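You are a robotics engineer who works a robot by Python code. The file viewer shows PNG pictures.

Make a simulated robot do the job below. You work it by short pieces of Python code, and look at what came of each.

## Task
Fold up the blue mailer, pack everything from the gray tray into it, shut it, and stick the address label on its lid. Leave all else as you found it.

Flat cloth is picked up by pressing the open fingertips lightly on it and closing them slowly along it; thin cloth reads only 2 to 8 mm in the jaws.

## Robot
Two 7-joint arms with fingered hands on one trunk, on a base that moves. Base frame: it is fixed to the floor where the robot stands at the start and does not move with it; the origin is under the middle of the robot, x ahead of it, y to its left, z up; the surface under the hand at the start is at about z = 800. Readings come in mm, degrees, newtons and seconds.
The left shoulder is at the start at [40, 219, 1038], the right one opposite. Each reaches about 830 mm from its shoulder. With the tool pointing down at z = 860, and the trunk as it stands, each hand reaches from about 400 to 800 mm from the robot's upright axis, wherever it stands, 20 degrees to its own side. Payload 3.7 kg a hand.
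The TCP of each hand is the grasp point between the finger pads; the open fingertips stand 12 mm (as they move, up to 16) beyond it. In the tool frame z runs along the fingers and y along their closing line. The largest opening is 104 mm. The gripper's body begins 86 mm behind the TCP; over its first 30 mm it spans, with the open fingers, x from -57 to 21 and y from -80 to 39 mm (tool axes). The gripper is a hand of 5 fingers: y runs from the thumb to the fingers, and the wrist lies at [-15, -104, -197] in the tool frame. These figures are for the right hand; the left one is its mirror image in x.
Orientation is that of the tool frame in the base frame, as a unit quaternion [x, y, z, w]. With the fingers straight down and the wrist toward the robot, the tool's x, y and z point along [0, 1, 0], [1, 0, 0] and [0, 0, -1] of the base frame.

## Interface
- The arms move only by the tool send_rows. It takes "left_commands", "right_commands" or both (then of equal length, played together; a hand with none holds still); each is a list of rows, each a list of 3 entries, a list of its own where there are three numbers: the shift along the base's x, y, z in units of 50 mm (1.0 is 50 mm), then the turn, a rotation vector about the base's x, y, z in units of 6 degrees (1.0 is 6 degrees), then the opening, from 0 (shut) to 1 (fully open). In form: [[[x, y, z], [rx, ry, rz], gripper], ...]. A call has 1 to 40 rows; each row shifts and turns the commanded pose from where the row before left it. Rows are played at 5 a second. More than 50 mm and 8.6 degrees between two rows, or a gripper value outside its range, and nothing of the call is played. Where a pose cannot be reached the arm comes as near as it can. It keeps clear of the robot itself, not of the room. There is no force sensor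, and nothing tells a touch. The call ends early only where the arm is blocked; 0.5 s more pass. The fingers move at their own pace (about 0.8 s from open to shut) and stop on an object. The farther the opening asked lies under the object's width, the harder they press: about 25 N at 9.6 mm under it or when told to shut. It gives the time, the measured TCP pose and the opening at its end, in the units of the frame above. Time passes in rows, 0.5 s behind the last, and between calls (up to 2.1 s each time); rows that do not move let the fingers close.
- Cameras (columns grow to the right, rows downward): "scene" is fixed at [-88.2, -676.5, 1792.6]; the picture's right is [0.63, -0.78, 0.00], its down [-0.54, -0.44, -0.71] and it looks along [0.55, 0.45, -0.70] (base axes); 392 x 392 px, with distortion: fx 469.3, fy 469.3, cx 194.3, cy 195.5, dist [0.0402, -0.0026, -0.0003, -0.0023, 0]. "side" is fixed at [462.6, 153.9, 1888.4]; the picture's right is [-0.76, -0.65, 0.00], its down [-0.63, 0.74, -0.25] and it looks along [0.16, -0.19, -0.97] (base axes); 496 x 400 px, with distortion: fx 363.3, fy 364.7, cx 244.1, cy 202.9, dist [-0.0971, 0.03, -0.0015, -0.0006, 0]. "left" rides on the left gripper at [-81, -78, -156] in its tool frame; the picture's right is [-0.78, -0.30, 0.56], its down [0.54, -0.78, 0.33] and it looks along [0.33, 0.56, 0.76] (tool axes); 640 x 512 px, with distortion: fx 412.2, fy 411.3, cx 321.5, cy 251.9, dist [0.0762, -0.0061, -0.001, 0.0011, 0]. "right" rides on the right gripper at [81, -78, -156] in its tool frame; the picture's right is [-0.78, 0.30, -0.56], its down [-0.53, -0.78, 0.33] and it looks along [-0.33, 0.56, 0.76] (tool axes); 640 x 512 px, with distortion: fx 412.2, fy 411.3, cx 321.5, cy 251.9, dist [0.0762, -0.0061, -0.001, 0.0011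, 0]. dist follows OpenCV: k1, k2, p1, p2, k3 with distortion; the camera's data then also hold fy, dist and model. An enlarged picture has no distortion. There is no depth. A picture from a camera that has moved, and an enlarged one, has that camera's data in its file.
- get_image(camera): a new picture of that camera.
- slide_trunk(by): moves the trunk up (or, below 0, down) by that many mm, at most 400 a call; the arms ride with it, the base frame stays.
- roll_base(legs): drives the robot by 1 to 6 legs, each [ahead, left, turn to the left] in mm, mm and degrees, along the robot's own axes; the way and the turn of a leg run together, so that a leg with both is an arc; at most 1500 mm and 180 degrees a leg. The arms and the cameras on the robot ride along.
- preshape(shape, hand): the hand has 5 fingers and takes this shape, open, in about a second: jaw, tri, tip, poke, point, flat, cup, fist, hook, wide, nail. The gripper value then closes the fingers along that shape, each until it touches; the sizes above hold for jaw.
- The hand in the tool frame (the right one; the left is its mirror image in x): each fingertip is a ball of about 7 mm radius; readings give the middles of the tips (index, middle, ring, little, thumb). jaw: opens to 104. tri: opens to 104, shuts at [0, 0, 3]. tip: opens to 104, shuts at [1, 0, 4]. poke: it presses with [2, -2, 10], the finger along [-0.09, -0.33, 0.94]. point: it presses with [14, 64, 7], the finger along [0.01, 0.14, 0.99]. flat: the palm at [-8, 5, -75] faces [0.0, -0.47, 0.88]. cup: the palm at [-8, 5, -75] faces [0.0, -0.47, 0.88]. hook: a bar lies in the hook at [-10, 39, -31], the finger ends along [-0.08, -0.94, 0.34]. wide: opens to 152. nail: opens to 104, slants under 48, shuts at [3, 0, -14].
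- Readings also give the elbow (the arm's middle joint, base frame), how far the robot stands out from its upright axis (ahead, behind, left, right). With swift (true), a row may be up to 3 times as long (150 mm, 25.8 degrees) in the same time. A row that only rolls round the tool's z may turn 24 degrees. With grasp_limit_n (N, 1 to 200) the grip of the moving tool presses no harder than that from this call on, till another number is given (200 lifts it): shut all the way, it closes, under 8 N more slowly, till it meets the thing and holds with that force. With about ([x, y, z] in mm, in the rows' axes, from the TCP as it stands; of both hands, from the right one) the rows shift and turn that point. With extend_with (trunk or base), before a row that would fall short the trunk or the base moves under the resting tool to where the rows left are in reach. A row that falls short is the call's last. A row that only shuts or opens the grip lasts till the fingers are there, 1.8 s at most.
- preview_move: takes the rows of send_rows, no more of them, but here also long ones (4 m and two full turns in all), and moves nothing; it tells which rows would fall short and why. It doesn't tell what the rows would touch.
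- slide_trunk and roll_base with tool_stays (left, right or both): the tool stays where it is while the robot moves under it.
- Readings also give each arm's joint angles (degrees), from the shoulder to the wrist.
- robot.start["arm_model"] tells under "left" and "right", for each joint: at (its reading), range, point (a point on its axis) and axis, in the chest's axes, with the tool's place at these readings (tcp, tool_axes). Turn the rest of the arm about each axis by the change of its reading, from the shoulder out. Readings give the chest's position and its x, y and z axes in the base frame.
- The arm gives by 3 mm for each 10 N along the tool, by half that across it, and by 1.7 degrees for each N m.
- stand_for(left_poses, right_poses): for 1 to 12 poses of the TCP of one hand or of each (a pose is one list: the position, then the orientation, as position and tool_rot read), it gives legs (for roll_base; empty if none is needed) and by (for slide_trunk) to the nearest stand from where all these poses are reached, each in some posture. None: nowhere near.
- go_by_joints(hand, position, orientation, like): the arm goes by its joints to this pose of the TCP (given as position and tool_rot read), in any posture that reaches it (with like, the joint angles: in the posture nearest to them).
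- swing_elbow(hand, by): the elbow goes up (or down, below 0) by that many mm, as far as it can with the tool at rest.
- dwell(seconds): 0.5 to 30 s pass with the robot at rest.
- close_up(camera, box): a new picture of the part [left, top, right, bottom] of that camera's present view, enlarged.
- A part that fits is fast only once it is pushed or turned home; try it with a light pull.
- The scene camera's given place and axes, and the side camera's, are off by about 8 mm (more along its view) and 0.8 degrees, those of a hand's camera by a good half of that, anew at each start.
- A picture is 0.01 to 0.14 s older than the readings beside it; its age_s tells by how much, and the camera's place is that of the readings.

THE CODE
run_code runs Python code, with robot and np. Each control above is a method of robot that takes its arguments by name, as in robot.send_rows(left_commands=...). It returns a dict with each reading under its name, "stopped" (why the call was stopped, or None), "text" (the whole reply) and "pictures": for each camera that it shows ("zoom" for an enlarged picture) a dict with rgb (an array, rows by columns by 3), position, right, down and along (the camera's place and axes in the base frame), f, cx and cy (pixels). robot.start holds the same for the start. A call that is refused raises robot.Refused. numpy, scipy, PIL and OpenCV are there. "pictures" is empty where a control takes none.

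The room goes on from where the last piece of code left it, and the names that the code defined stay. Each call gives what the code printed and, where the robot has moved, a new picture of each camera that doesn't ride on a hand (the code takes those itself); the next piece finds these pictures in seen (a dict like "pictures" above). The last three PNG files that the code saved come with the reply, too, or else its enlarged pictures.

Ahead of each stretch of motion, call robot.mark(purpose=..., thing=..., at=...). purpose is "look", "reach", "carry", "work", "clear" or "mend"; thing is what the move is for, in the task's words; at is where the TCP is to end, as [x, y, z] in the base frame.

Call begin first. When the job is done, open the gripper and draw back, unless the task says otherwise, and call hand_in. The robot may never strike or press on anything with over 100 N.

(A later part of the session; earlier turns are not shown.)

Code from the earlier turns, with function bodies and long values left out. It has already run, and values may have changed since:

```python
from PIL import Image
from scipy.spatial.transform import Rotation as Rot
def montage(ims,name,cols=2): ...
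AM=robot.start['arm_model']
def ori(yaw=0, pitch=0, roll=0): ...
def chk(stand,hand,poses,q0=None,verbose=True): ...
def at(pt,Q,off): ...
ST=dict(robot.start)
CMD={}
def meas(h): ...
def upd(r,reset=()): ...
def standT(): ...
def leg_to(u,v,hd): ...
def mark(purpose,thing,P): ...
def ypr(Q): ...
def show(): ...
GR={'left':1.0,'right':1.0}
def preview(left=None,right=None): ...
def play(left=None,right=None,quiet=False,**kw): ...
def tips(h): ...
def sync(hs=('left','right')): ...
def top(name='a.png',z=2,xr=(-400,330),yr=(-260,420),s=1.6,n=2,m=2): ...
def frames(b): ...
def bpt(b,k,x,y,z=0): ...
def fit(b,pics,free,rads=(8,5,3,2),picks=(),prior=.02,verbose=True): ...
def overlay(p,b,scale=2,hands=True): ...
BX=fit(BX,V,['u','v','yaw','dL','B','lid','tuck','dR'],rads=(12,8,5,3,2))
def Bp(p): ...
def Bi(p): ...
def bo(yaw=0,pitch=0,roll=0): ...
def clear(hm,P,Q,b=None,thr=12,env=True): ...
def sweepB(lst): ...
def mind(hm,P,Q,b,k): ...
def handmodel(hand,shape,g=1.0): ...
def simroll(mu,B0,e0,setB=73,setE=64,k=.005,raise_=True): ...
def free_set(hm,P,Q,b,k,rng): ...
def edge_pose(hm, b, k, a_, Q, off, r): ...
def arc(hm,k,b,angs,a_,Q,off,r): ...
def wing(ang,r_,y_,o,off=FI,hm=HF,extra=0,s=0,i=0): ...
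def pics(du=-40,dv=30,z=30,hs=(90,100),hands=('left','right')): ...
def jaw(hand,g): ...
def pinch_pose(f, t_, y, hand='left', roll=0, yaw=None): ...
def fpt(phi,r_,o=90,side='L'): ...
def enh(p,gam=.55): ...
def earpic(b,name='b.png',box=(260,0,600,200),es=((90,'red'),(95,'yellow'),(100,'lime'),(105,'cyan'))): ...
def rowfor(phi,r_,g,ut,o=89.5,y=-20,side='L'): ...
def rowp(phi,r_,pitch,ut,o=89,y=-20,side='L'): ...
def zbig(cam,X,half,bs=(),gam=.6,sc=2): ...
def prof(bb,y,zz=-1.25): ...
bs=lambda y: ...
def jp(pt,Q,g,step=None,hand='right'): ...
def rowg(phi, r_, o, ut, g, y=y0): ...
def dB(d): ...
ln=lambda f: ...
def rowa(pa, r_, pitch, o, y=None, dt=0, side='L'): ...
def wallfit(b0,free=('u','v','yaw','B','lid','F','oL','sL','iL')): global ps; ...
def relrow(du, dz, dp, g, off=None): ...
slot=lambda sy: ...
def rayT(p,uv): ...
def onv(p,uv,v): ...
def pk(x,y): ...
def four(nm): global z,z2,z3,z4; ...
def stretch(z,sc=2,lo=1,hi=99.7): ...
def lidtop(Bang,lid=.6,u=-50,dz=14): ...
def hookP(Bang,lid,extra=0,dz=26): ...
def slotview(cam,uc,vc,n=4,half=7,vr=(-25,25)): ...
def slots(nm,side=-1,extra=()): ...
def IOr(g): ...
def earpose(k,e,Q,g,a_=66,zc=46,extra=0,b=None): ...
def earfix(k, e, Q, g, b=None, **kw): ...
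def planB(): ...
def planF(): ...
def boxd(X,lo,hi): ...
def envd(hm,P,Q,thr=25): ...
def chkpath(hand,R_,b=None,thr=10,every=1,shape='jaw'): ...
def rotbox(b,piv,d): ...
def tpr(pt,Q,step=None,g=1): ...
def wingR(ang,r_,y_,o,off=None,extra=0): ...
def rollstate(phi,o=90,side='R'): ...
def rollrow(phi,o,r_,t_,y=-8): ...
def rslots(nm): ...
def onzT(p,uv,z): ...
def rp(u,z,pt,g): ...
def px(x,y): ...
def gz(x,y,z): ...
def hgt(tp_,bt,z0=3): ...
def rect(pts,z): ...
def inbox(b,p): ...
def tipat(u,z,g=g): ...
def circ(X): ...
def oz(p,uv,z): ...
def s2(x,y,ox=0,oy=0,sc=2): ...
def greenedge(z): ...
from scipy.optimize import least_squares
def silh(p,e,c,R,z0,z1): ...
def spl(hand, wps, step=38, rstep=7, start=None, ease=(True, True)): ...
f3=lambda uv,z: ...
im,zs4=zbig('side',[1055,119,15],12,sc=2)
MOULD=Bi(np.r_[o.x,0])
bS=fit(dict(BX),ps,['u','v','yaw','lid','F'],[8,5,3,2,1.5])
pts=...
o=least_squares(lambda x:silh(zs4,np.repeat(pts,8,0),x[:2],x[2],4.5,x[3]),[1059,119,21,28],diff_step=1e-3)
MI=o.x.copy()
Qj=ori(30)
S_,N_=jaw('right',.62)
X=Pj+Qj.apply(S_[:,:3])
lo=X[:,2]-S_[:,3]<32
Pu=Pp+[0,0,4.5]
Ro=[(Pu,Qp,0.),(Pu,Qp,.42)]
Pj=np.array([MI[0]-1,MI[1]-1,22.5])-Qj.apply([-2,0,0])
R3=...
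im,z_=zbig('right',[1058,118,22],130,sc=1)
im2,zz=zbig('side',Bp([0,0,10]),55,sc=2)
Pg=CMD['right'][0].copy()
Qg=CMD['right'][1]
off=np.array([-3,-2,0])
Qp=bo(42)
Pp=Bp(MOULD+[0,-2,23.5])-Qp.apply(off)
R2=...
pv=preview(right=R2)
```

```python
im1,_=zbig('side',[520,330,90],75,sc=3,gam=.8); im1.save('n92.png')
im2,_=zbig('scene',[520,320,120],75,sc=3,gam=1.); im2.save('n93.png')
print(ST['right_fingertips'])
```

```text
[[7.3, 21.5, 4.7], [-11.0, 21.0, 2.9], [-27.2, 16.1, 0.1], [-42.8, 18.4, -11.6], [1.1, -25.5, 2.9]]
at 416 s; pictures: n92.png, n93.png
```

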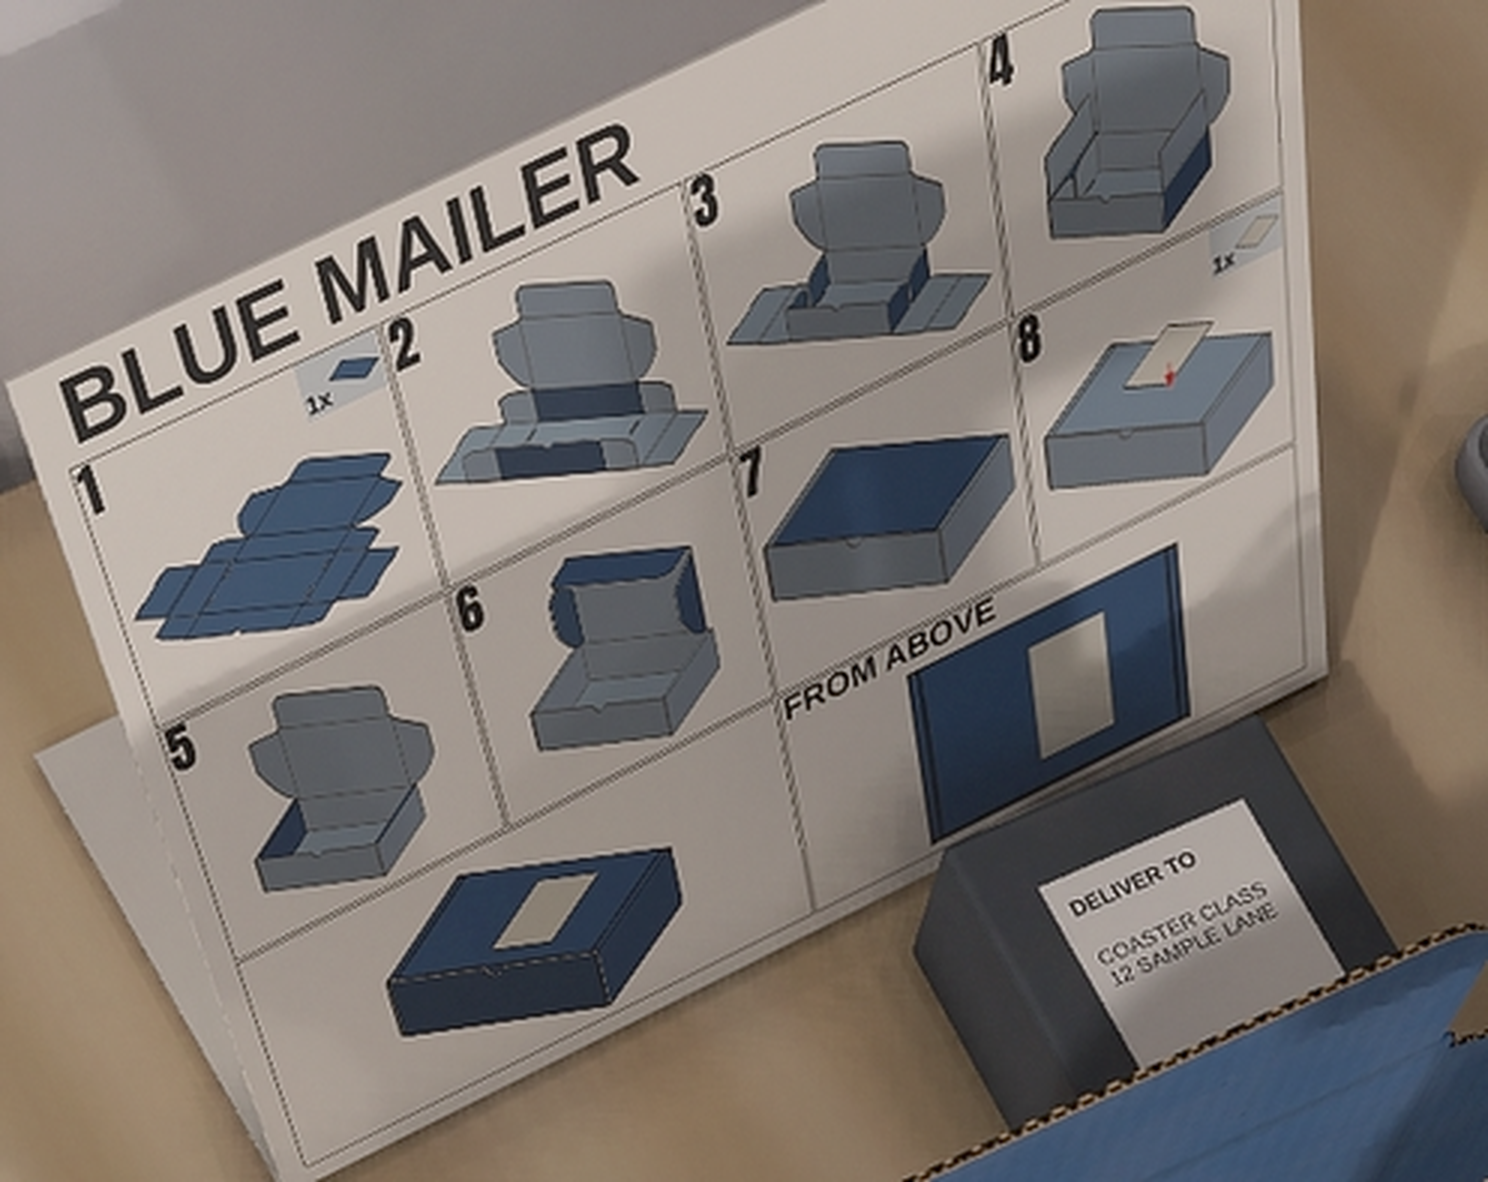

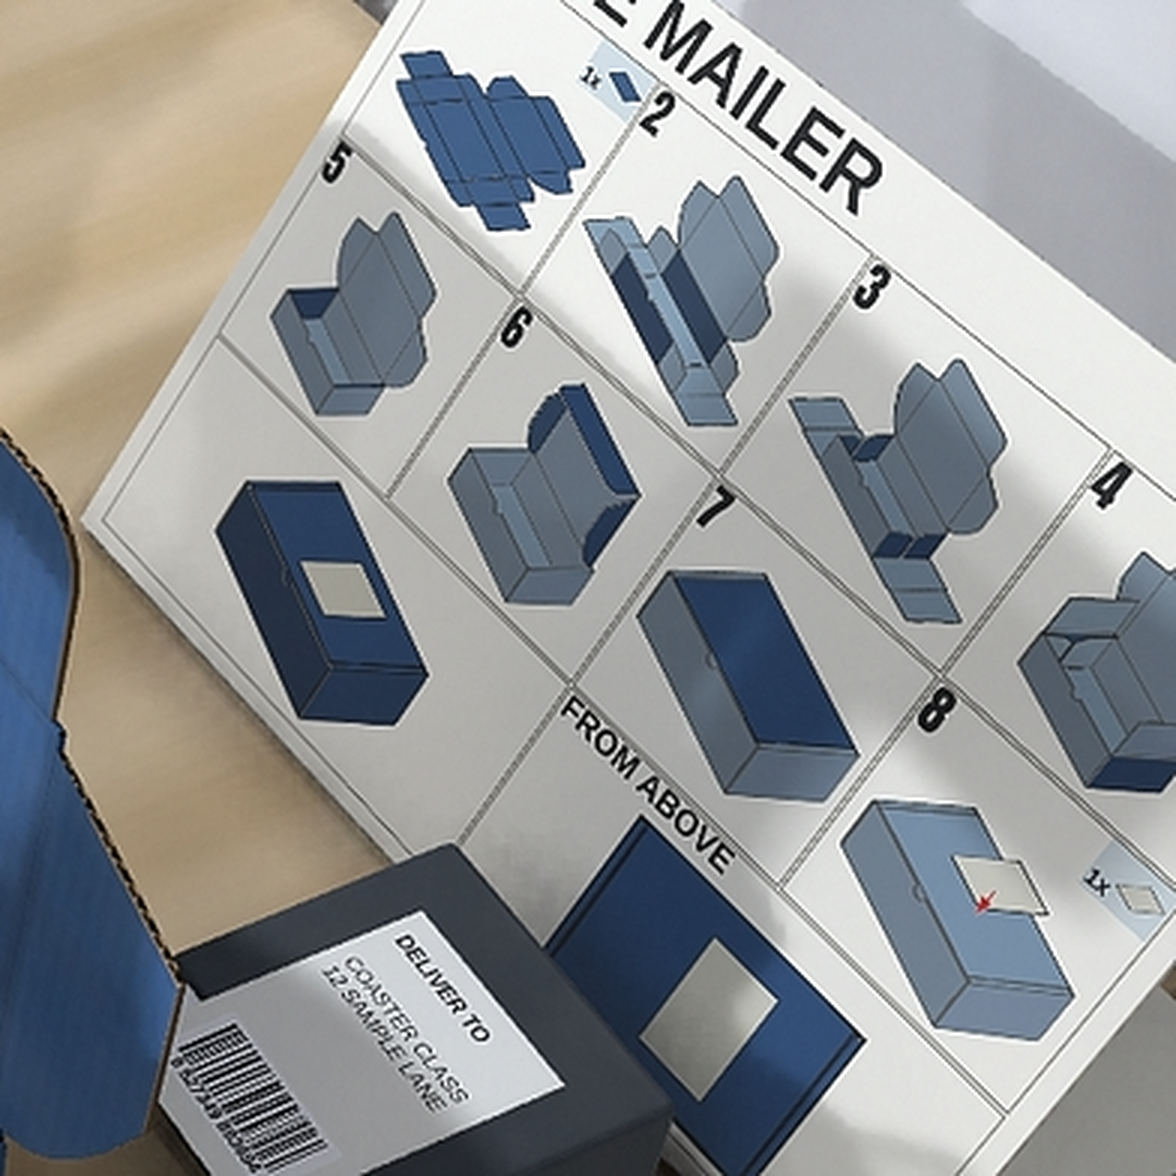

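```python
from scipy.optimize import brentq
def flp(lam,th,d,y,o=-8.25):
    l,t=np.radians(lam),np.radians(th); du=d*np.cos(t)-o*np.sin(t); n=d*np.sin(t)+o*np.cos(t)
    return np.array([du,y*np.sin(l)+n*np.cos(l),y*np.cos(l)-n*np.sin(l)])   # out, forward, up from the lid hinge
def solve_th(C,lam):
    l=np.radians(lam); y=C[1]*np.sin(l)+C[2]*np.cos(l); n=C[1]*np.cos(l)-C[2]*np.sin(l); r=np.hypot(C[0],n)
    return np.degrees(np.arctan2(n,C[0])+np.arcsin(min(1,8.25/r))),np.sqrt(max(r*r-68,1)),y
EDGE=np.array([[np.interp(d,[0,10.5,22.5,33.5,44.5,56.5,68.5],[2.5,4,9.5,18.5,32.5,50.5,73.5]),d] for d in np.arange(0,68.6,1.)])
def wallhit(lam,th):
    P=np.array([flp(lam,th,d,y,0) for y,d in EDGE]); m=(P[:,0]>1.75)&(P[:,0]<13)&(P[:,1]>6)&(P[:,2]<2.5); return m.any()
def En(x): x=np.abs(x); return np.where(x<70,x*x/2,70*(x-35))
def simflap(keys,ratio,mu,wall,nh=2,lam0=-3.2,th0=2,show_=False):
    K=np.array(keys,float); s=np.linspace(0,len(K)-1,(len(K)-1)*10+1); lam=lam0; prev=None; out=[]
    for si in s:
        k=[np.interp(si,np.arange(len(K)),K[:,j]) for j in range(4)]; C=flp(*k)
        L=lam+np.arange(-4,4.01,.1); S=np.array([solve_th(C,l) for l in L]); th=np.maximum(S[:,0],th0)
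        if prev is None: prev=S[40]
        N=ratio*min(max(prev[0]-th0,0),70)/prev[1]*57.3
        E=En(L-lam0)+nh*ratio*En(th-th0)+nh*mu*N*np.hypot(S[:,1]-prev[1],S[:,2]-prev[2])+7*np.abs(L-lam)+17*57.3*np.cos(np.radians(L))
        for j in np.argsort(E):
            if not wall or not wallhit(L[j],th[j]): break
        lam=L[j]; prev=S[j]; out.append((lam,*S[j]))
    out=np.array(out)
    if show_: print(out[::10].round(0).tolist())
    return out
for nm,keys in (('A',[(-3,0,57,88),(7,10,57,88),(14,22,57,88),(17,35,57,88),(17,50,56,88),(15,65,55,90),(13,80,53,92),(12,96,50,95)]),
                ('B',[(-3,0,58,80),(9,10,58,80),(19,22,58,80),(23,35,58,80),(22,50,57,82),(19,65,55,86),(16,80,53,90),(13,96,50,95)])):
    print(nm)
    for wall in (1,0):
        for ratio in (.4,.65,1.):
            for mu in (.6,1.):
                o=simflap(keys,ratio,mu,wall); print(wall,ratio,mu,'lam max %.0f'%o[:,0].max(),'d range %.0f %.0f'%(o[:,2].min(),o[:,2].max()),'end',o[-1].round(0))
```

```text
A
1 0.4 0.6 lam max 45 d range 3 57 end [ 44.   1.   3. 107.]
1 0.4 1.0 lam max 16 d range 57 66 end [ 2. 95. 66. 85.]
1 0.65 0.6 lam max 45 d range 4 57 end [ 45.  -5.   4. 107.]
1 0.65 1.0 lam max 46 d range 4 57 end [ 45.  -5.   4. 107.]
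1 1.0 0.6 lam max 46 d range 3 57 end [ 44.   1.   3. 107.]
1 1.0 1.0 lam max 46 d range 3 57 end [ 44.   1.   3. 107.]
0 0.4 0.6 lam max 17 d range 54 57 end [ 9. 95. 55. 92.]
0 0.4 1.0 lam max 17 d range 56 57 end [ 8. 95. 57. 91.]
0 0.65 0.6 lam max 45 d range 4 57 end [ 45.  -5.   4. 107.]
0 0.65 1.0 lam max 46 d range 4 57 end [ 45.  -5.   4. 107.]
0 1.0 0.6 lam max 46 d range 3 57 end [ 44.   1.   3. 107.]
0 1.0 1.0 lam max 46 d range 3 57 end [ 44.   1.   3. 107.]
B
1 0.4 0.6 lam max 20 d range 58 73 end [-2. 94. 73. 79.]
1 0.4 1.0 lam max 20 d range 58 74 end [-3. 94. 74. 78.]
1 0.65 0.6 lam max 49 d range 3 58 end [ 45.   1.   3. 107.]
1 0.65 1.0 lam max 20 d range 58 74 end [-3. 94. 74. 78.]
1 1.0 0.6 lam max 50 d range 3 58 end [ 45.   1.   3. 107.]
1 1.0 1.0 lam max 50 d range 3 58 end [ 45.   1.   3. 107.]
0 0.4 0.6 lam max 22 d range 56 59 end [ 7. 95. 59. 90.]
0 0.4 1.0 lam max 22 d range 58 63 end [ 5. 95. 63. 87.]
0 0.65 0.6 lam max 49 d range 3 58 end [ 45.   1.   3. 107.]
0 0.65 1.0 lam max 23 d range 57 61 end [ 7. 95. 61. 89.]
0 1.0 0.6 lam max 50 d range 3 58 end [ 45.   1.   3. 107.]
0 1.0 1.0 lam max 50 d range 3 58 end [ 45.   1.   3. 107.]
at 416 s; pictures: none, as the robot has not moved
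```

```python
print(AM['right']['range'])
def BB(**k): b=dict(BX); b.update(k); return b
def pinchpose(hand,b,d,y,beta,alpha):
    s=1 if hand=='right' else -1; k='dR' if s>0 else 'dL'; R,t=frames(b)[k]; ed=s*R[:,0]; ey=R[:,1]; no=-R[:,2]
    be,al=np.radians(beta),np.radians(alpha); z0=-(ed*np.cos(be)+ey*np.sin(be)); z=z0*np.cos(al)-no*np.sin(al); yv=no*np.cos(al)+z0*np.sin(al)
    Q=Rot.from_matrix(np.c_[np.cross(yv,z),yv,z]); return at(bpt(b,k,s*(121.5+d),163.5+y),Q,[0,-.5,3.5])
def seqA(hand,d,y,b0,b1,b2,a0,a1):
    out=[]
    for th,lid,be,al in ((5,-1,b0,a0),(35,-1,(2*b0+b1)/3,(2*a0+a1)/3),(65,-1,(b0+2*b1)/3,(a0+2*a1)/3),(94,-1,b1,a1),(94,25,(b1+b2)/2,a1),(93,50,b2,a1)):
        b=BB(dR=th,dL=th,lid=lid); out.append((b,pinchpose(hand,b,d,y,be,al)))
    return out
for b0,b1,b2 in ((30,30,60),(45,45,65),(60,60,70),(20,20,60)):
    S=seqA('right',52,120,b0,b1,b2,-20,15); print('beta',b0,b1,b2)
    for b,(P,Q) in S: print('  ',Bi(P).round(0),ypr(Q),'wrist',Bi(P+Q.apply([-15,-104,-197])).round(0),[c for c in clear(jaw('right',.03),P,Q,b,thr=8,env=False)])
    for st in [(434,-600,-2.6,150),(434,-680,-2.6,150),(434,-680,-2.6,60),(434,-740,-2.6,100)]:
        o=chk(st,'right',[('',pq) for b,pq in S],q0=np.array([60,30,-70,80,60,-60,40.]),verbose=False); print('    ',st,np.round(o).astype(int).tolist())
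```

```text
[[-66.0, 170.0], [-23.0, 147.0], [-147.0, 147.0], [2.0, 144.0], [-164.0, 164.0], [-115.0, 115.0], [-172.0, 172.0]]
beta 30 30 60
   [176.  91. 201.] [-13.2  13.5  59.6] wrist [298. -82. 272.] ['index/dR- 0', 'middle/dR- 0', 'ring/dR- 1', 'thumb/dR+ -1']
   [167.  65. 202.] [-42.    3.2  58. ] wrist [ 225. -132.  290.] ['index/dR- 1', 'middle/dR- 1', 'ring/dR- 1', 'thumb/dR+ -1']
   [145.  47. 203.] [-69.8  -5.9  57. ] wrist [ 139. -153.  303.] ['index/dR- 1', 'middle/dR- 1', 'ring/dR- 2', 'thumb/dR+ -1']
   [119.  41. 203.] [-96.3 -14.6  56.7] wrist [  56. -144.  310.] ['index/dR- 0', 'middle/dR- 0', 'ring/dR- 2', 'thumb/dR+ -2']
   [119.  -8. 171.] [-100.1  -19.1   67.6] wrist [  58. -211.  241.] ['index/dR- 0', 'middle/dR- 0', 'ring/dR- 3', 'thumb/dR+ -2']
   [120. -38. 122.] [-104.7  -25.3   77.5] wrist [  64. -251.  155.] ['little/eFR- -2', 'ring/oR- 6', 'little/oR- -7', 'ring/sR- 5', 'little/sR- -7', 'ring/iR+ 5', 'little/iR+ -2', 'index/dR- 0', 'middle/dR- 0', 'ring/dR- 5', 'thumb/dR+ -2']
     (434, -600, -2.6, 150) [[0, 49], [0, 35], [0, 27], [0, 14], [0, 17], [0, 18]]
     (434, -680, -2.6, 150) [[0, 55], [0, 43], [0, 28], [0, 16], [0, 17], [0, 16]]
     (434, -680, -2.6, 60) [[0, 57], [0, 48], [0, 28], [0, 15], [0, 16], [0, 18]]
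     (434, -740, -2.6, 100) [[0, 46], [0, 43], [0, 28], [0, 16], [0, 17], [0, 16]]
beta 45 45 65
   [176.  91. 201.] [-10.9  15.4  44.6] wrist [277. -78. 306.] ['index/dR- 0', 'middle/dR- 0', 'ring/dR- 3', 'thumb/dR+ -1']
   [166.  65. 203.] [-40.2   4.6  43. ] wrist [ 204. -115.  330.] ['index/dR- 1', 'middle/dR- 1', 'ring/dR- 3', 'thumb/dR+ -1']
   [145.  47. 204.] [-68.9  -5.2  42. ] wrist [ 126. -123.  347.] ['index/dR- 1', 'middle/dR- 1', 'ring/dR- 3', 'thumb/dR+ -1']
   [119.  42. 204.] [-96.4 -14.7  41.7] wrist [  58. -110.  356.] ['index/dR- 0', 'middle/dR- 0', 'ring/dR- 3', 'thumb/dR+ -2']
   [119.  -8. 171.] [-98.8 -17.9  57.6] wrist [  60. -196.  276.] ['index/dR- 0', 'middle/dR- 0', 'ring/dR- 4', 'thumb/dR+ -2']
   [120. -38. 122.] [-101.7  -22.4   72.5] wrist [  65. -248.  174.] ['little/eFR- -0', 'ring/oR+ 6', 'little/oR- -5', 'ring/sR- 6', 'little/sR- -5', 'ring/iR+ 6', 'little/iR+ -1', 'index/dR- 0', 'middle/dR- 0', 'ring/dR- 6', 'thumb/dR+ -2']
     (434, -600, -2.6, 150) [[0, 47], [0, 37], [0, 15], [0, 9], [0, 15], [0, 19]]
     (434, -680, -2.6, 150) [[0, 55], [0, 48], [0, 25], [0, 15], [0, 16], [0, 17]]
     (434, -680, -2.6, 60) [[0, 56], [0, 42], [0, 21], [0, 6], [0, 13], [0, 18]]
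     (434, -740, -2.6, 100) [[0, 46], [0, 44], [0, 32], [0, 18], [0, 16], [0, 17]]
beta 60 60 70
   [175.  91. 202.] [-9.5 16.2 29.7] wrist [248. -74. 333.] ['index/dR- 0', 'middle/dR- 0', 'ring/dR- 6', 'thumb/dR+ -1']
   [166.  65. 203.] [-39.1   5.3  28.1] wrist [174. -93. 361.] ['index/dR- 1', 'middle/dR- 1', 'ring/dR- 6', 'thumb/dR+ -1']
   [145.  48. 204.] [-68.4  -4.9  27. ] wrist [109. -85. 380.] ['index/dR- 1', 'middle/dR- 1', 'ring/dR- 6', 'thumb/dR+ -1']
   [119.  43. 204.] [-96.5 -14.7  26.7] wrist [ 61. -65. 391.] ['index/dR- 0', 'middle/dR- 0', 'ring/dR- 5', 'thumb/dR+ -2']
   [119.  -8. 172.] [-98.  -17.3  47.6] wrist [  62. -175.  308.] ['index/dR- 0', 'middle/dR- 0', 'ring/dR- 6', 'thumb/dR+ -2']
   [120. -38. 122.] [-100.   -20.8   67.6] wrist [  66. -242.  193.] ['little/eFR- 2', 'ring/oR+ 7', 'little/oR+ -3', 'ring/sR- 6', 'little/sR- -3', 'ring/iR+ 6', 'little/iR+ -0', 'index/dR- 0', 'middle/dR- 0', 'ring/dR- 6', 'thumb/dR+ -2']
     (434, -600, -2.6, 150) [[0, 47], [0, 31], [0, 19], [0, 10], [0, 11], [0, 19]]
     (434, -680, -2.6, 150) [[0, 54], [0, 40], [0, 24], [0, 17], [0, 15], [0, 18]]
     (434, -680, -2.6, 60) [[0, 54], [0, 37], [0, 27], [0, 21], [0, 8], [0, 17]]
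     (434, -740, -2.6, 100) [[0, 43], [0, 39], [0, 30], [1, 5], [0, 17], [0, 17]]
beta 20 20 60
   [176.  91. 200.] [-16.5  10.6  69.5] wrist [307. -84. 247.] ['index/dR- 0', 'middle/dR- 0', 'ring/dR- 0', 'thumb/dR+ -1']
   [167.  64. 202.] [-44.4   1.1  68. ] wrist [ 234. -140.  261.] ['index/dR- 1', 'middle/dR- 1', 'ring/dR- 1', 'thumb/dR+ -1']
   [145.  46. 203.] [-71.   -6.9  67. ] wrist [ 144. -166.  270.] ['index/dR- 1', 'middle/dR- 1', 'ring/dR- 2', 'thumb/dR+ -1']
   [119.  41. 203.] [-96.1 -14.4  66.7] wrist [  55. -160.  275.] ['index/dR- 0', 'middle/dR- 0', 'ring/dR- 2', 'thumb/dR+ -2']
   [119.  -8. 170.] [-101.3  -20.2   72.6] wrist [  57. -217.  222.] ['index/dR- 0', 'middle/dR- 0', 'ring/dR- 3', 'thumb/dR+ -2']
   [120. -38. 122.] [-104.7  -25.3   77.5] wrist [  64. -251.  155.] ['little/eFR- -2', 'ring/oR- 6', 'little/oR- -7', 'ring/sR- 5', 'little/sR- -7', 'ring/iR+ 5', 'little/iR+ -2', 'index/dR- 0', 'middle/dR- 0', 'ring/dR- 5', 'thumb/dR+ -2']
     (434, -600, -2.6, 150) [[0, 51], [0, 35], [0, 27], [0, 17], [0, 18], [0, 18]]
     (434, -680, -2.6, 150) [[0, 55], [0, 39], [0, 26], [0, 17], [0, 17], [0, 16]]
     (434, -680, -2.6, 60) [[0, 57], [0, 43], [0, 27], [0, 16], [0, 17], [0, 18]]
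     (434, -740, -2.6, 100) [[0, 45], [0, 39], [0, 26], [0, 16], [0, 16], [0, 16]]
at 416 s; pictures: none, as the robot has not moved
```

```python
def MIR(hand,v): v=np.array(v,float); return v*[-1,1,1] if hand=='left' else v
def flapQ(hand,rot,beta):
    # hand orientation that is square to a flap folded by rot (lid upright)
    return pinchpose(hand,BB(dR=rot,dL=rot,lid=2.3),50,110,beta,0)[1]
def flappt(hand,b,d,y,o=0):
    s=1 if hand=='right' else -1; return bpt(b,'dR' if s>0 else 'dL',s*(121.5+d),163.5+y,o)
D_,Y_,BE=52,110,35
def plan_flaps(hand):
    out=[]; th0=BX['dR' if hand=='right' else 'dL']
    for th,rot in ((th0,25),(30,32),(55,42),(78,58)):
        b=BB(dR=th,dL=th); out.append(('pinch%d'%th,b,at(flappt(hand,b,D_,Y_),flapQ(hand,rot,BE),[0,-.5,3.5]),.03))
    for th,lid,rot,be,g in ((95,-1,52,BE,.45),(95,24,46,BE+5,.55),(94,49,40,BE+10,.6)):
        b=BB(dR=th,dL=th,lid=lid); out.append(('push%d'%lid,b,at(flappt(hand,b,D_-3.4,Y_+5,-8.25),flapQ(hand,rot,be),MIR(hand,IOr(g))),g))
    return out
for nm,b,(P,Q),g in plan_flaps('right'): print(nm,Bi(P).round(0),ypr(Q),'wrist',Bi(P+Q.apply([-15,-104,-197])).round(0),clear(jaw('right',g),P,Q,b,thr=10,env=False))
def THr(g): return [0,-8-52*g,3]
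def tuckpose(b,x,d,Q,g): return at(bpt(b,'tuck',x,331+d,-9.5),Q,THr(g))
TK=[('t0',BB(dR=89,dL=89,lid=49,tuck=0),62,bo(10,0),.9),('t35',BB(dR=89,dL=89,lid=51,tuck=35),60,bo(10,0),.9),('t70',BB(dR=89,dL=89,lid=51,tuck=70),53,bo(10,0),.85),('t105',BB(dR=89,dL=89,lid=52,tuck=105),45,bo(10,5),.6),('l74',BB(dR=89,dL=89,lid=74,tuck=103),42,bo(10,25),.6)]
tk=[]
for nm,b,d,Q,g in TK:
    P,Q=tuckpose(b,25,d,Q,g); tk.append((nm,(P,Q))); print(nm,Bi(P).round(0),'wrist',Bi(P+Q.apply([-15,-104,-197])).round(0),clear(jaw('right',g),P,Q,b,thr=14,env=False))
lab=[('pick',(np.array([592,88,75.]),ori(35,50))),('place',(Bp([0,-45,88]),ori(35,50)))]
for st in [(440,-600,-2.6,95),(440,-600,-2.6,150),(440,-650,-2.6,95),(470,-630,-2.6,95),(440,-560,-2.6,95),standT()]:
    print(np.round(st))
    for hand in ('right','left'):
        o=chk(st,hand,[(n,pq) for n,b,pq,g in plan_flaps(hand)],q0=np.array([60,30,-70,80,60,-60,40.]),verbose=False); print('    ',hand,np.round(o).astype(int).tolist())
    print('     tuck',np.round(chk(st,'right',tk,q0=np.array([70,10,-90,90,40,-80,80.]),verbose=False)).astype(int).tolist(),'label',np.round(chk(st,'right',lab,q0=np.array([50,30,-70,70,60,-40,0.]),verbose=False)).astype(int).tolist())
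```

```text
pinch1 [176.  93. 191.] [-27.6   0.   55. ] wrist [286. -73. 291.] ['index/dR- 1', 'middle/dR- -2', 'ring/dR- -3', 'thumb/dR+ -1']
pinch30 [169.  68. 192.] [-34.6   0.   55. ] wrist [ 258. -110.  293.] ['index/dR- 1', 'middle/dR- 1', 'ring/dR- 2', 'thumb/dR+ -1']
pinch55 [154.  51. 193.] [-44.6   0.   55. ] wrist [ 211. -140.  294.] ['index/dR- -0', 'middle/dR- 2', 'ring/dR- 6', 'thumb/dR+ -1']
pinch78 [134.  42. 193.] [-60.6   0.   55. ] wrist [ 136. -157.  294.] ['index/dR- -1', 'middle/dR- 2', 'ring/dR- 8', 'thumb/dR+ -2']
push-1 [106.  23. 194.] [-54.6   0.   55. ] wrist [ 128. -175.  294.] ['index/dR- -0', 'middle/dR- 7']
push24 [105. -29. 165.] [-48.6   0.   50. ] wrist [ 141. -217.  280.] ['index/dR- -0', 'middle/dR- 9']
push49 [107. -62. 120.] [-42.6   0.   45. ] wrist [ 155. -238.  249.] ['index/dR- 0']
t0 [ 15. -17. 246.] wrist [  48. -117.  443.] ['thumb/tuck- -0']
t35 [ 15. -41. 208.] wrist [  48. -141.  405.] ['thumb/tuck- -0']
t70 [ 16. -36. 175.] wrist [  49. -136.  372.] ['index/lid- 11', 'middle/lid- 13', 'thumb/tuck- -0']
t105 [ 18. -28. 157.] wrist [  54. -145.  344.] ['index/lid- -1', 'middle/lid- 1', 'ring/lid- 6', 'thumb/tuck- -0']
l74 [ 19. -50. 110.] wrist [  65. -222.  244.] ['thumb/F+ 3', 'index/lid- 0', 'middle/lid- 1', 'ring/lid- 6', 'thumb/tuck- -0']
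[ 440. -600.   -3.   95.]
     right [[0, 47], [0, 37], [0, 30], [0, 25], [0, 25], [0, 18], [0, 14]]
     left [[0, 48], [0, 39], [0, 30], [0, 26], [0, 23], [0, 14], [0, 11]]
     tuck [[0, 37], [0, 38], [0, 38], [0, 38], [0, 26]] label [[0, 40], [0, 31]]
[ 440. -600.   -3.  150.]
     right [[0, 49], [0, 39], [0, 33], [0, 28], [0, 29], [0, 21], [0, 18]]
     left [[0, 50], [0, 41], [0, 33], [0, 29], [0, 26], [0, 17], [0, 16]]
     tuck [[0, 38], [0, 38], [0, 38], [0, 38], [0, 30]] label [[0, 32], [0, 31]]
[ 440. -650.   -3.   95.]
     right [[0, 59], [0, 50], [0, 43], [0, 29], [0, 29], [0, 26], [0, 24]]
     left [[0, 62], [0, 52], [0, 42], [0, 32], [0, 32], [0, 25], [0, 21]]
     tuck [[0, 37], [0, 39], [0, 39], [0, 41], [0, 36]] label [[0, 32], [0, 32]]
[ 470. -630.   -3.   95.]
     right [[0, 54], [0, 44], [0, 38], [0, 25], [0, 26], [0, 23], [0, 22]]
     left [[0, 58], [0, 48], [0, 38], [0, 31], [0, 29], [0, 20], [0, 17]]
     tuck [[0, 34], [0, 35], [0, 35], [0, 37], [0, 33]] label [[0, 34], [0, 30]]
[ 440. -560.   -3.   95.]
     right [[0, 37], [0, 28], [0, 21], [0, 22], [0, 18], [0, 10], [0, 6]]
     left [[0, 38], [0, 29], [0, 21], [0, 18], [0, 15], [0, 6], [0, 3]]
     tuck [[0, 37], [0, 35], [0, 35], [0, 32], [0, 19]] label [[0, 65], [0, 24]]
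[ 589. -486.   -2.   94.]
     right [[0, 22], [0, 17], [0, 16], [0, 7], [0, 7], [0, 6], [0, 10]]
     left [[0, 36], [0, 26], [0, 14], [0, 4], [0, 0], [70, 0], [69, 0]]
     tuck [[0, 17], [0, 16], [0, 16], [0, 16], [0, 11]] label [[0, 45], [0, 27]]
at 416 s; pictures: none, as the robot has not moved
```

```python
Pp=CMD['right'][0].copy(); Qp=CMD['right'][1]
Ro=[(Pp,Qp,.52)]
R3=spl('right',[(Pp+[0,0,95],Qp,.5,30),(Pp+[50,-10,135],bo(25),.42)],step=36,start=Ro[-1],ease=(True,False))
chkpath('right',Ro+R3,thr=14); pv=preview(right=Ro+R3)
st=(450,-650,-2.6,95); chk(st,'right',[('r',R3[-1][:2])],q0=np.array(ST['right_joint angles'])); chk(st,'left',[('l',CMD['left'])],q0=np.array(ST['left_joint angles']))
if 'every row' in pv['text']:
    mark('clear','mica jar',R3[-1][0]); r=play(right=Ro+R3)
    if not r.get('stopped'):
        lg=leg_to(*st[:3]); print(lg); mark('reach','dust flaps of the blue mailer',R3[-1][0])
        r=robot.roll_base(legs=[lg],tool_stays='both'); upd(r,reset=('left','right')); sync(); show()
        ps=pics(0,40,150,(85,100)); bS=fit(dict(BX),ps,['u','v','yaw','lid','F','B','dL','dR','tuck'],[6,4,3,2,1.5])
        montage([overlay(p,bS,1) for p in ps],'n94.png',2)
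```

```text
[-68.  -2.  23.] [39.  0.  0.] 0.52 ['index/floor+ 10', 'middle/floor+ 10', 'ring/floor+ 14', 'thumb/floor+ 9', 'index/eBL+ 13', 'index/iL- 12', 'index/table 12', 'middle/table 12', 'thumb/table 12'] []
[-68.  -2.  38.] [39.  0.  0.] 0.52 ['index/eBL+ 13', 'index/sL+ 14', 'index/iL- 13'] []
[-68.  -2.  63.] [39.  0.  0.] 0.51 [] []
[-67.  -2.  97.] [39.  0.  0.] 0.5 [] []
[-56.  -4. 125.] [36.  0.  0.] 0.48 [] []
[-37.  -6. 143.] [29.  0.  0.] 0.45 [] []
[-17. -10. 158.] [22.  0.  0.] 0.42 [] []
preview 7 every row is in reach
right fingertips at the last pose, as now bent (base frame): [[481.0, -164.0, 955.0], [481.0, -182.0, 956.0], [476.0, -199.0, 959.0], [479.0, -214.0, 971.0], [434.0, -171.0, 956.0]]
right r err 0.0 margin 33 [ 88.  10. -82.  75.  61. -68.  44.] elbow [ 354. -253.   -9.] wrist [494.   3.  23.]
left l err 0.0 margin 28 [ 75.  38. -65.  49. 107. -87. -79.] elbow [294. 399. -57.] wrist [586. 379. -42.]
left P [201.1 -59.4  93.4] ypr [-90.    0.3  -0.2] w 26.6 jaw dev [-2.3  0.4 -0.6] 0.2deg q [35, 66, -20, 84, 105, -98, -78]
right P [416.4 -63.1 158.9] ypr [22.4 -0.1  0.1] w 43.7 jaw dev [ 0.  -0.5  0.4] 0.1deg q [92, -7, -88, 92, 56, -82, 76]
stand [ 589.4 -485.6   -2.5   96.2] t 418.3
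[-170.40546199146507, 131.9544007534633, -0.1335864603339716]
left sync [ 3.1 -1.  -0.6]
right sync [0.7 1.  0.3]
left P [199.  -62.2  95.5] ypr [-90.1   0.2   0. ] w 26.6 jaw dev [-3.1  1.   0.6] 0.0deg q [66, 32, -36, 48, 84, -98, -79]
right P [414.7 -65.4 158. ] ypr [22.4 -0.3  0.2] w 44.2 jaw dev [-0.7 -1.  -0.3] 0.0deg q [89, 10, -85, 75, 63, -67, 44]
stand [ 454.1 -658.4   -2.5   98.7] t 423.1
{'u': 433.1, 'v': -54.0, 'yaw': -2.7, 'lid': -0.7, 'F': 87.2, 'B': 87.5, 'dL': 10.2, 'dR': 0.6, 'tuck': -0.0} med res 0.37
at 423 s; pictures: scene, side, n94.png
```

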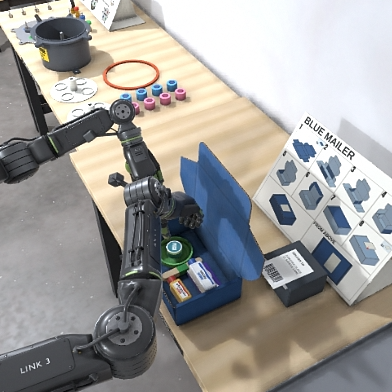

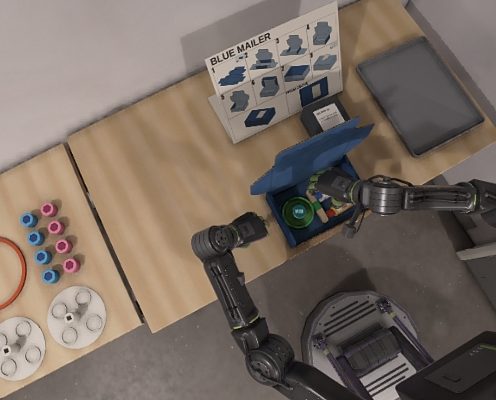

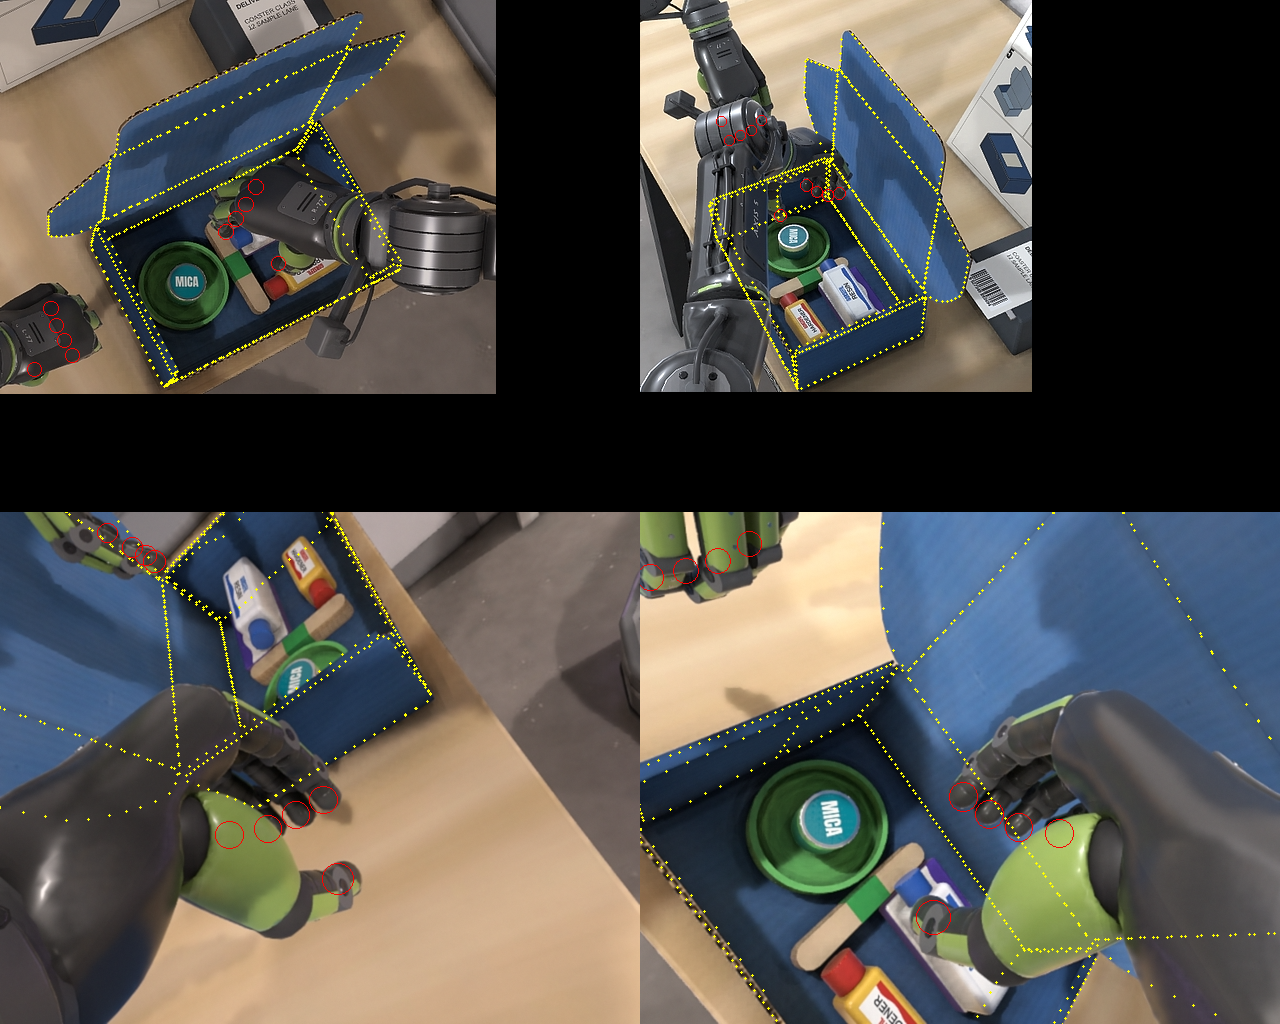

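```python
BX.update(bS)
def same(A,B):
    n=max(len(A),len(B))
    def rs(R,h_):
        if len(R)==n: return R
        from scipy.spatial.transform import Slerp
        R0=[(CMD[h_][0],CMD[h_][1],GR[h_])]+R; t=np.linspace(0,len(R),n+1)[1:]; sl=Slerp(np.arange(len(R0)),Rot.concatenate([r_[1] for r_ in R0]))
        return [(np.array([np.interp(x,np.arange(len(R0)),[r_[0][k] for r_ in R0]) for k in range(3)]),sl(x),float(np.interp(x,np.arange(len(R0)),[r_[2] for r_ in R0]))) for x in t]
    return rs(A,'left'),rs(B,'right')
PR=plan_flaps('right')[0][2]; PL=plan_flaps('left')[0][2]
R=spl('right',[(Bp([200,-5,195]),ori(-12,0,35),.42,60),(PR[0]+dB([62,-4,10]),PR[1],.42,35),(PR[0],PR[1],.42)],step=40)
L=spl('left',[(Bp([-250,30,175]),Rot.from_quat(((CMD['left'][1].as_quat()*np.sign(CMD['left'][1].as_quat()@PL[1].as_quat()))*.35+PL[1].as_quat()*.65)),.35,50),(PL[0]+dB([-58,4,10]),PL[1],.42,30),(PL[0],PL[1],.42)],step=30,rstep=7.5)
L,R=same(L,R)
chkpath('right',R,thr=16); print(); chkpath('left',L,thr=16); pv=preview(L,R)
```

```text
[ -6. -11. 160.] [21.  0.  2.] 0.42 [] []
[ 10. -11. 163.] [18.  1.  4.] 0.42 [] []
[ 30. -10. 166.] [15.  2.  8.] 0.42 [] []
[ 53.  -9. 170.] [12.  2. 11.] 0.42 [] []
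[ 76.  -9. 174.] [ 8.  2. 15.] 0.42 [] []
[ 99.  -8. 178.] [ 5.  3. 19.] 0.42 [] []
[121.  -7. 182.] [ 1.  2. 22.] 0.42 [] []
[144.  -6. 186.] [-2.  2. 26.] 0.42 [] []
[163.  -4. 189.] [-6.  2. 30.] 0.42 [] []
[179.   2. 191.] [-10.   1.  34.] 0.42 [] []
[194.  11. 194.] [-14.   0.  37.] 0.42 [] []
[210.  26. 196.] [-16.   1.  41.] 0.42 [] []
[220.  45. 198.] [-20.   1.  45.] 0.42 [] []
[226.  62. 199.] [-23.   1.  49.] 0.42 [] []
[226.  77. 199.] [-26.   0.  53.] 0.42 [] []
[218.  89. 197.] [-28.  -0.  55.] 0.42 [] []
[203.  92. 195.] [-28.  -0.  55.] 0.42 [] []
[191.  93. 193.] [-28.  -0.  55.] 0.42 [] []
[183.  94. 192.] [-28.  -0.  55.] 0.42 [] []
[176.  94. 191.] [-28.  -0.  55.] 0.42 [] []

[-232.  -16.  102.] [-84.   3.  -2.] 0.26 [] []
[-234.  -11.  109.] [-78.   6.  -5.] 0.27 [] []
[-236.   -6.  117.] [-72.   9.  -8.] 0.28 [] []
[-237.   -2.  124.] [-66.  11. -11.] 0.29 [] []
[-239.    3.  131.] [-60.  13. -14.] 0.3 [] []
[-241.    7.  138.] [-55.  14. -18.] 0.3 [] []
[-242.   12.  145.] [-49.  16. -22.] 0.31 [] []
[-244.   17.  152.] [-43.  16. -26.] 0.32 [] []
[-244.   21.  158.] [-37.  17. -29.] 0.33 [] []
[-245.   26.  163.] [-31.  17. -33.] 0.34 [] []
[-245.   31.  168.] [-24.  16. -37.] 0.35 [] []
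[-245.   41.  177.] [-18.  15. -41.] 0.36 [] []
[-244.   52.  184.] [-10.  14. -44.] 0.38 [] []
[-241.   62.  189.] [ -2.  11. -48.] 0.39 [] []
[-237.   72.  193.] [  7.   7. -51.] 0.4 [] []
[-232.   79.  196.] [ 17.   3. -54.] 0.41 [] []
[-217.   87.  197.] [ 22.  -0. -55.] 0.42 [] []
[-197.   87.  195.] [ 22.  -0. -55.] 0.42 ['thumb/dL+ 14'] []
[-184.   86.  192.] [ 22.  -0. -55.] 0.42 [] []
[-175.   85.  191.] [ 22.  -0. -55.] 0.42 [] []
preview 20 every row is in reach
left fingertips at the last pose, as now bent (base frame): [[631.0, -71.0, 994.0], [631.0, -61.0, 980.0], [631.0, -48.0, 968.0], [632.0, -29.0, 963.0], [590.0, -67.0, 990.0]]
right fingertips at the last pose, as now bent (base frame): [[500.0, -407.0, 994.0], [492.0, -413.0, 980.0], [483.0, -421.0, 969.0], [471.0, -436.0, 964.0], [458.0, -366.0, 989.0]]
at 423 s; pictures: scene, side
```

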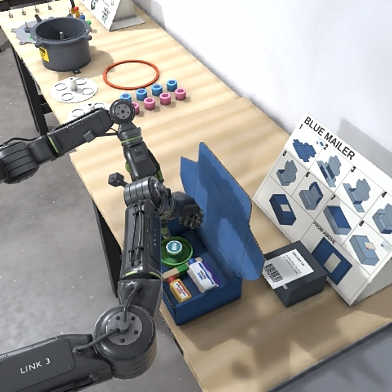

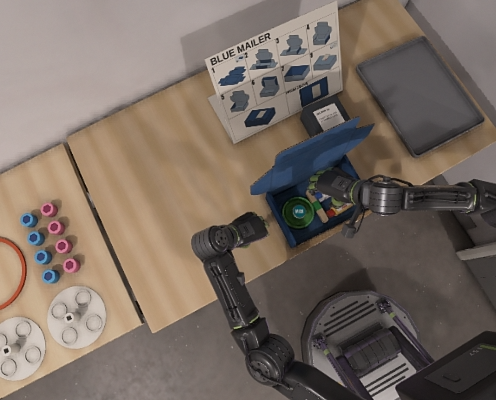

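```python
mark('reach','dust flaps of the blue mailer',PR[0])
r=play(L,R)
ps=pics(0,60,160,(95,110)); 
bS=fit(dict(BX),ps,['u','v','yaw','lid','dL','dR','tuck'],[6,4,3,2,1.5])
def inflap(hand,b,X):
    s=1 if hand=='right' else -1; R_,t=frames(b)['dR' if s>0 else 'dL']; q=(np.array(X)-t)@R_; return np.c_[s*q[...,0].reshape(-1)-121.5,q[...,1].reshape(-1)-163.5,q[...,2].reshape(-1)].round(1)
for i,hand in ((2,'left'),(3,'right')):
    bh=fit(dict(bS),[ps[i]],['u','v','lid','dL' if i==2 else 'dR'],[5,3,2],prior=.3); print(hand,inflap(hand,bS,tips(hand)).tolist(),inflap(hand,bS,meas(hand)[0]),inflap(hand,bh,meas(hand)[0]))
montage([overlay(p,bS,1.5) if i>1 else overlay(p,bS,1.9) for i,p in enumerate(ps)],'n95.png',2)
```

```text
left P [260.3  39.8 191.6] ypr [ 22.7  -0.7 -55. ] w 42.6 jaw dev [-1.5  0.1  0.6] 0.3deg q [50, 34, -24, 80, 54, -54, 59]
right P [614.7  31.4 190.9] ypr [-28.1  -0.4  54.6] w 44.2 jaw dev [ 1.1 -0.3  0.3] 0.4deg q [70, 40, -66, 83, 50, -40, 94]
stand [ 454.2 -658.3   -2.5   96.7] t 427.9
{'u': 433.8, 'v': -53.5, 'yaw': -2.6, 'lid': -1.0, 'dL': 10.3, 'dR': 1.7, 'tuck': 1.4} med res 0.25
{'u': 433.6, 'v': -53.0, 'lid': -0.9, 'dL': 10.7} med res 0.21
left [[58.4, 116.4, -28.9], [67.9, 103.0, -27.3], [79.1, 90.4, -24.1], [96.9, 85.2, -22.5], [47.3, 109.5, 28.8]] [[ 57.  112.5   0.5]] [[ 56.9 112.5   0.6]]
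{'u': 434.9, 'v': -54.7, 'lid': -1.0, 'dR': 1.0} med res 0.34
right [[60.5, 116.7, -26.8], [69.5, 102.9, -23.5], [81.4, 91.4, -20.3], [99.5, 85.1, -15.5], [41.6, 109.3, 26.8]] [[ 55.5 112.2   1.4]] [[ 54.3 112.3   1.2]]
Traceback (most recent call last):
  File "code263", line 9, in <module>
    montage([overlay(p,bS,1.5) if i>1 else overlay(p,bS,1.9) for i,p in enumerate(ps)],'n95.png',2)
                                           ~~~~~~~^^^^^^^^^^
  File "code25", line 68, in overlay
    im=Image.fromarray(p['rgb']).resize((p['rgb'].shape[1]*scale,p['rgb'].shape[0]*scale),Image.LANCZOS); d=ImageDraw.Draw(im)
TypeError: 'float' object cannot be interpreted as an integer
at 428 s; pictures: scene, side, 1372_zoom.png, 1373_zoom.png
```

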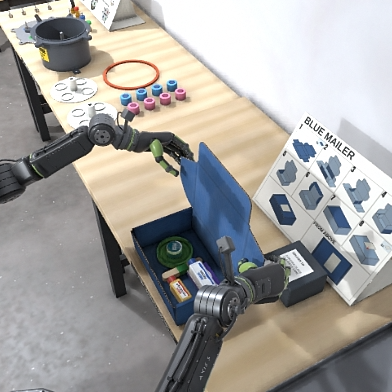

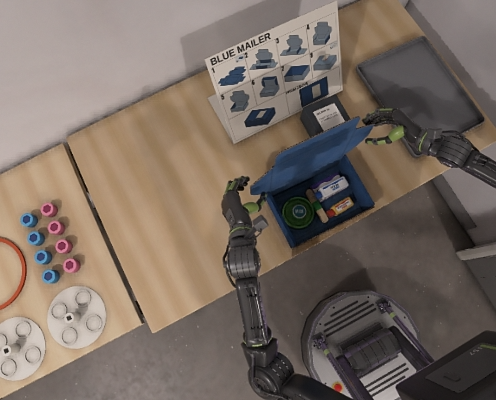

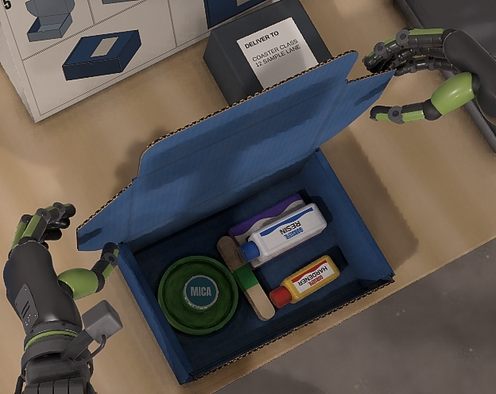

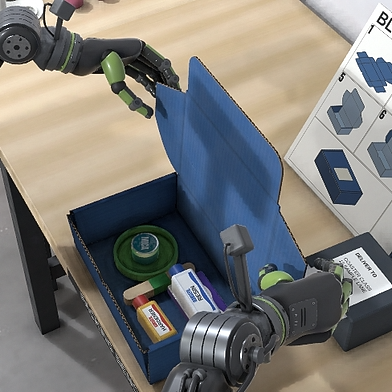

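```python
BX.update(bS)
mark('work','dust flaps of the blue mailer',PR[0])
r=play([(*CMD['left'],0.)]*2,[(*CMD['right'],0.)]*2,grasp_limit_n=10)
def look(nm,free=('u','v','yaw','lid','dL','dR','tuck'),guess={},rads=(8,5,3,2,1.5),z=150,dv=30,hs=(95,110)):
    global ps
    ps=pics(0,dv,z,hs); b=fit(BB(**guess),ps,list(free),list(rads)); BX.update(b)
    montage([overlay(p,b,2) if i<2 else overlay(p,b,1).resize((960,768),Image.LANCZOS) for i,p in enumerate(ps)],nm,2); return b
b=look('n95.png')
for hand in ('left','right'): print(hand,inflap(hand,BX,tips(hand)).tolist(),ST[hand+'_fingertips'])
```

```text
left P [261.6  38.6 190.6] ypr [ 22.5  -0.5 -54.9] w 0.1 jaw dev [-0.3 -1.2 -0.4] 0.2deg q [50, 34, -24, 80, 54, -54, 59]
right P [612.   32.8 190.5] ypr [-27.9  -0.1  54.5] w 3.8 jaw dev [-1.7  1.1 -0.1] 0.4deg q [70, 40, -66, 83, 50, -40, 94]
stand [ 454.2 -658.3   -2.5   96.7] t 430.4
{'u': 434.2, 'v': -53.6, 'yaw': -2.7, 'lid': -1.8, 'dL': 14.9, 'dR': 4.0, 'tuck': -0.2} med res 0.27
left [[50.8, 114.6, -6.0], [60.7, 100.6, -6.1], [73.1, 88.8, -3.0], [90.0, 82.0, 1.2], [51.9, 109.5, 7.6]] [[-6.5, 4.2, 4.1], [10.7, 5.1, 3.7], [27.5, 3.5, -0.5], [42.6, 1.9, -11.3], [-1.0, -9.3, 3.6]]
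right [[48.6, 115.1, -8.0], [57.6, 101.2, -7.6], [71.1, 89.7, -6.7], [86.2, 84.1, 4.1], [47.4, 110.4, 5.8]] [[5.6, 5.8, 3.3], [-10.9, 7.7, 4.0], [-27.8, 11.0, -0.3], [-42.2, 6.0, -12.3], [0.2, -7.8, 2.2]]
at 430 s; pictures: scene, side, n95.png
```

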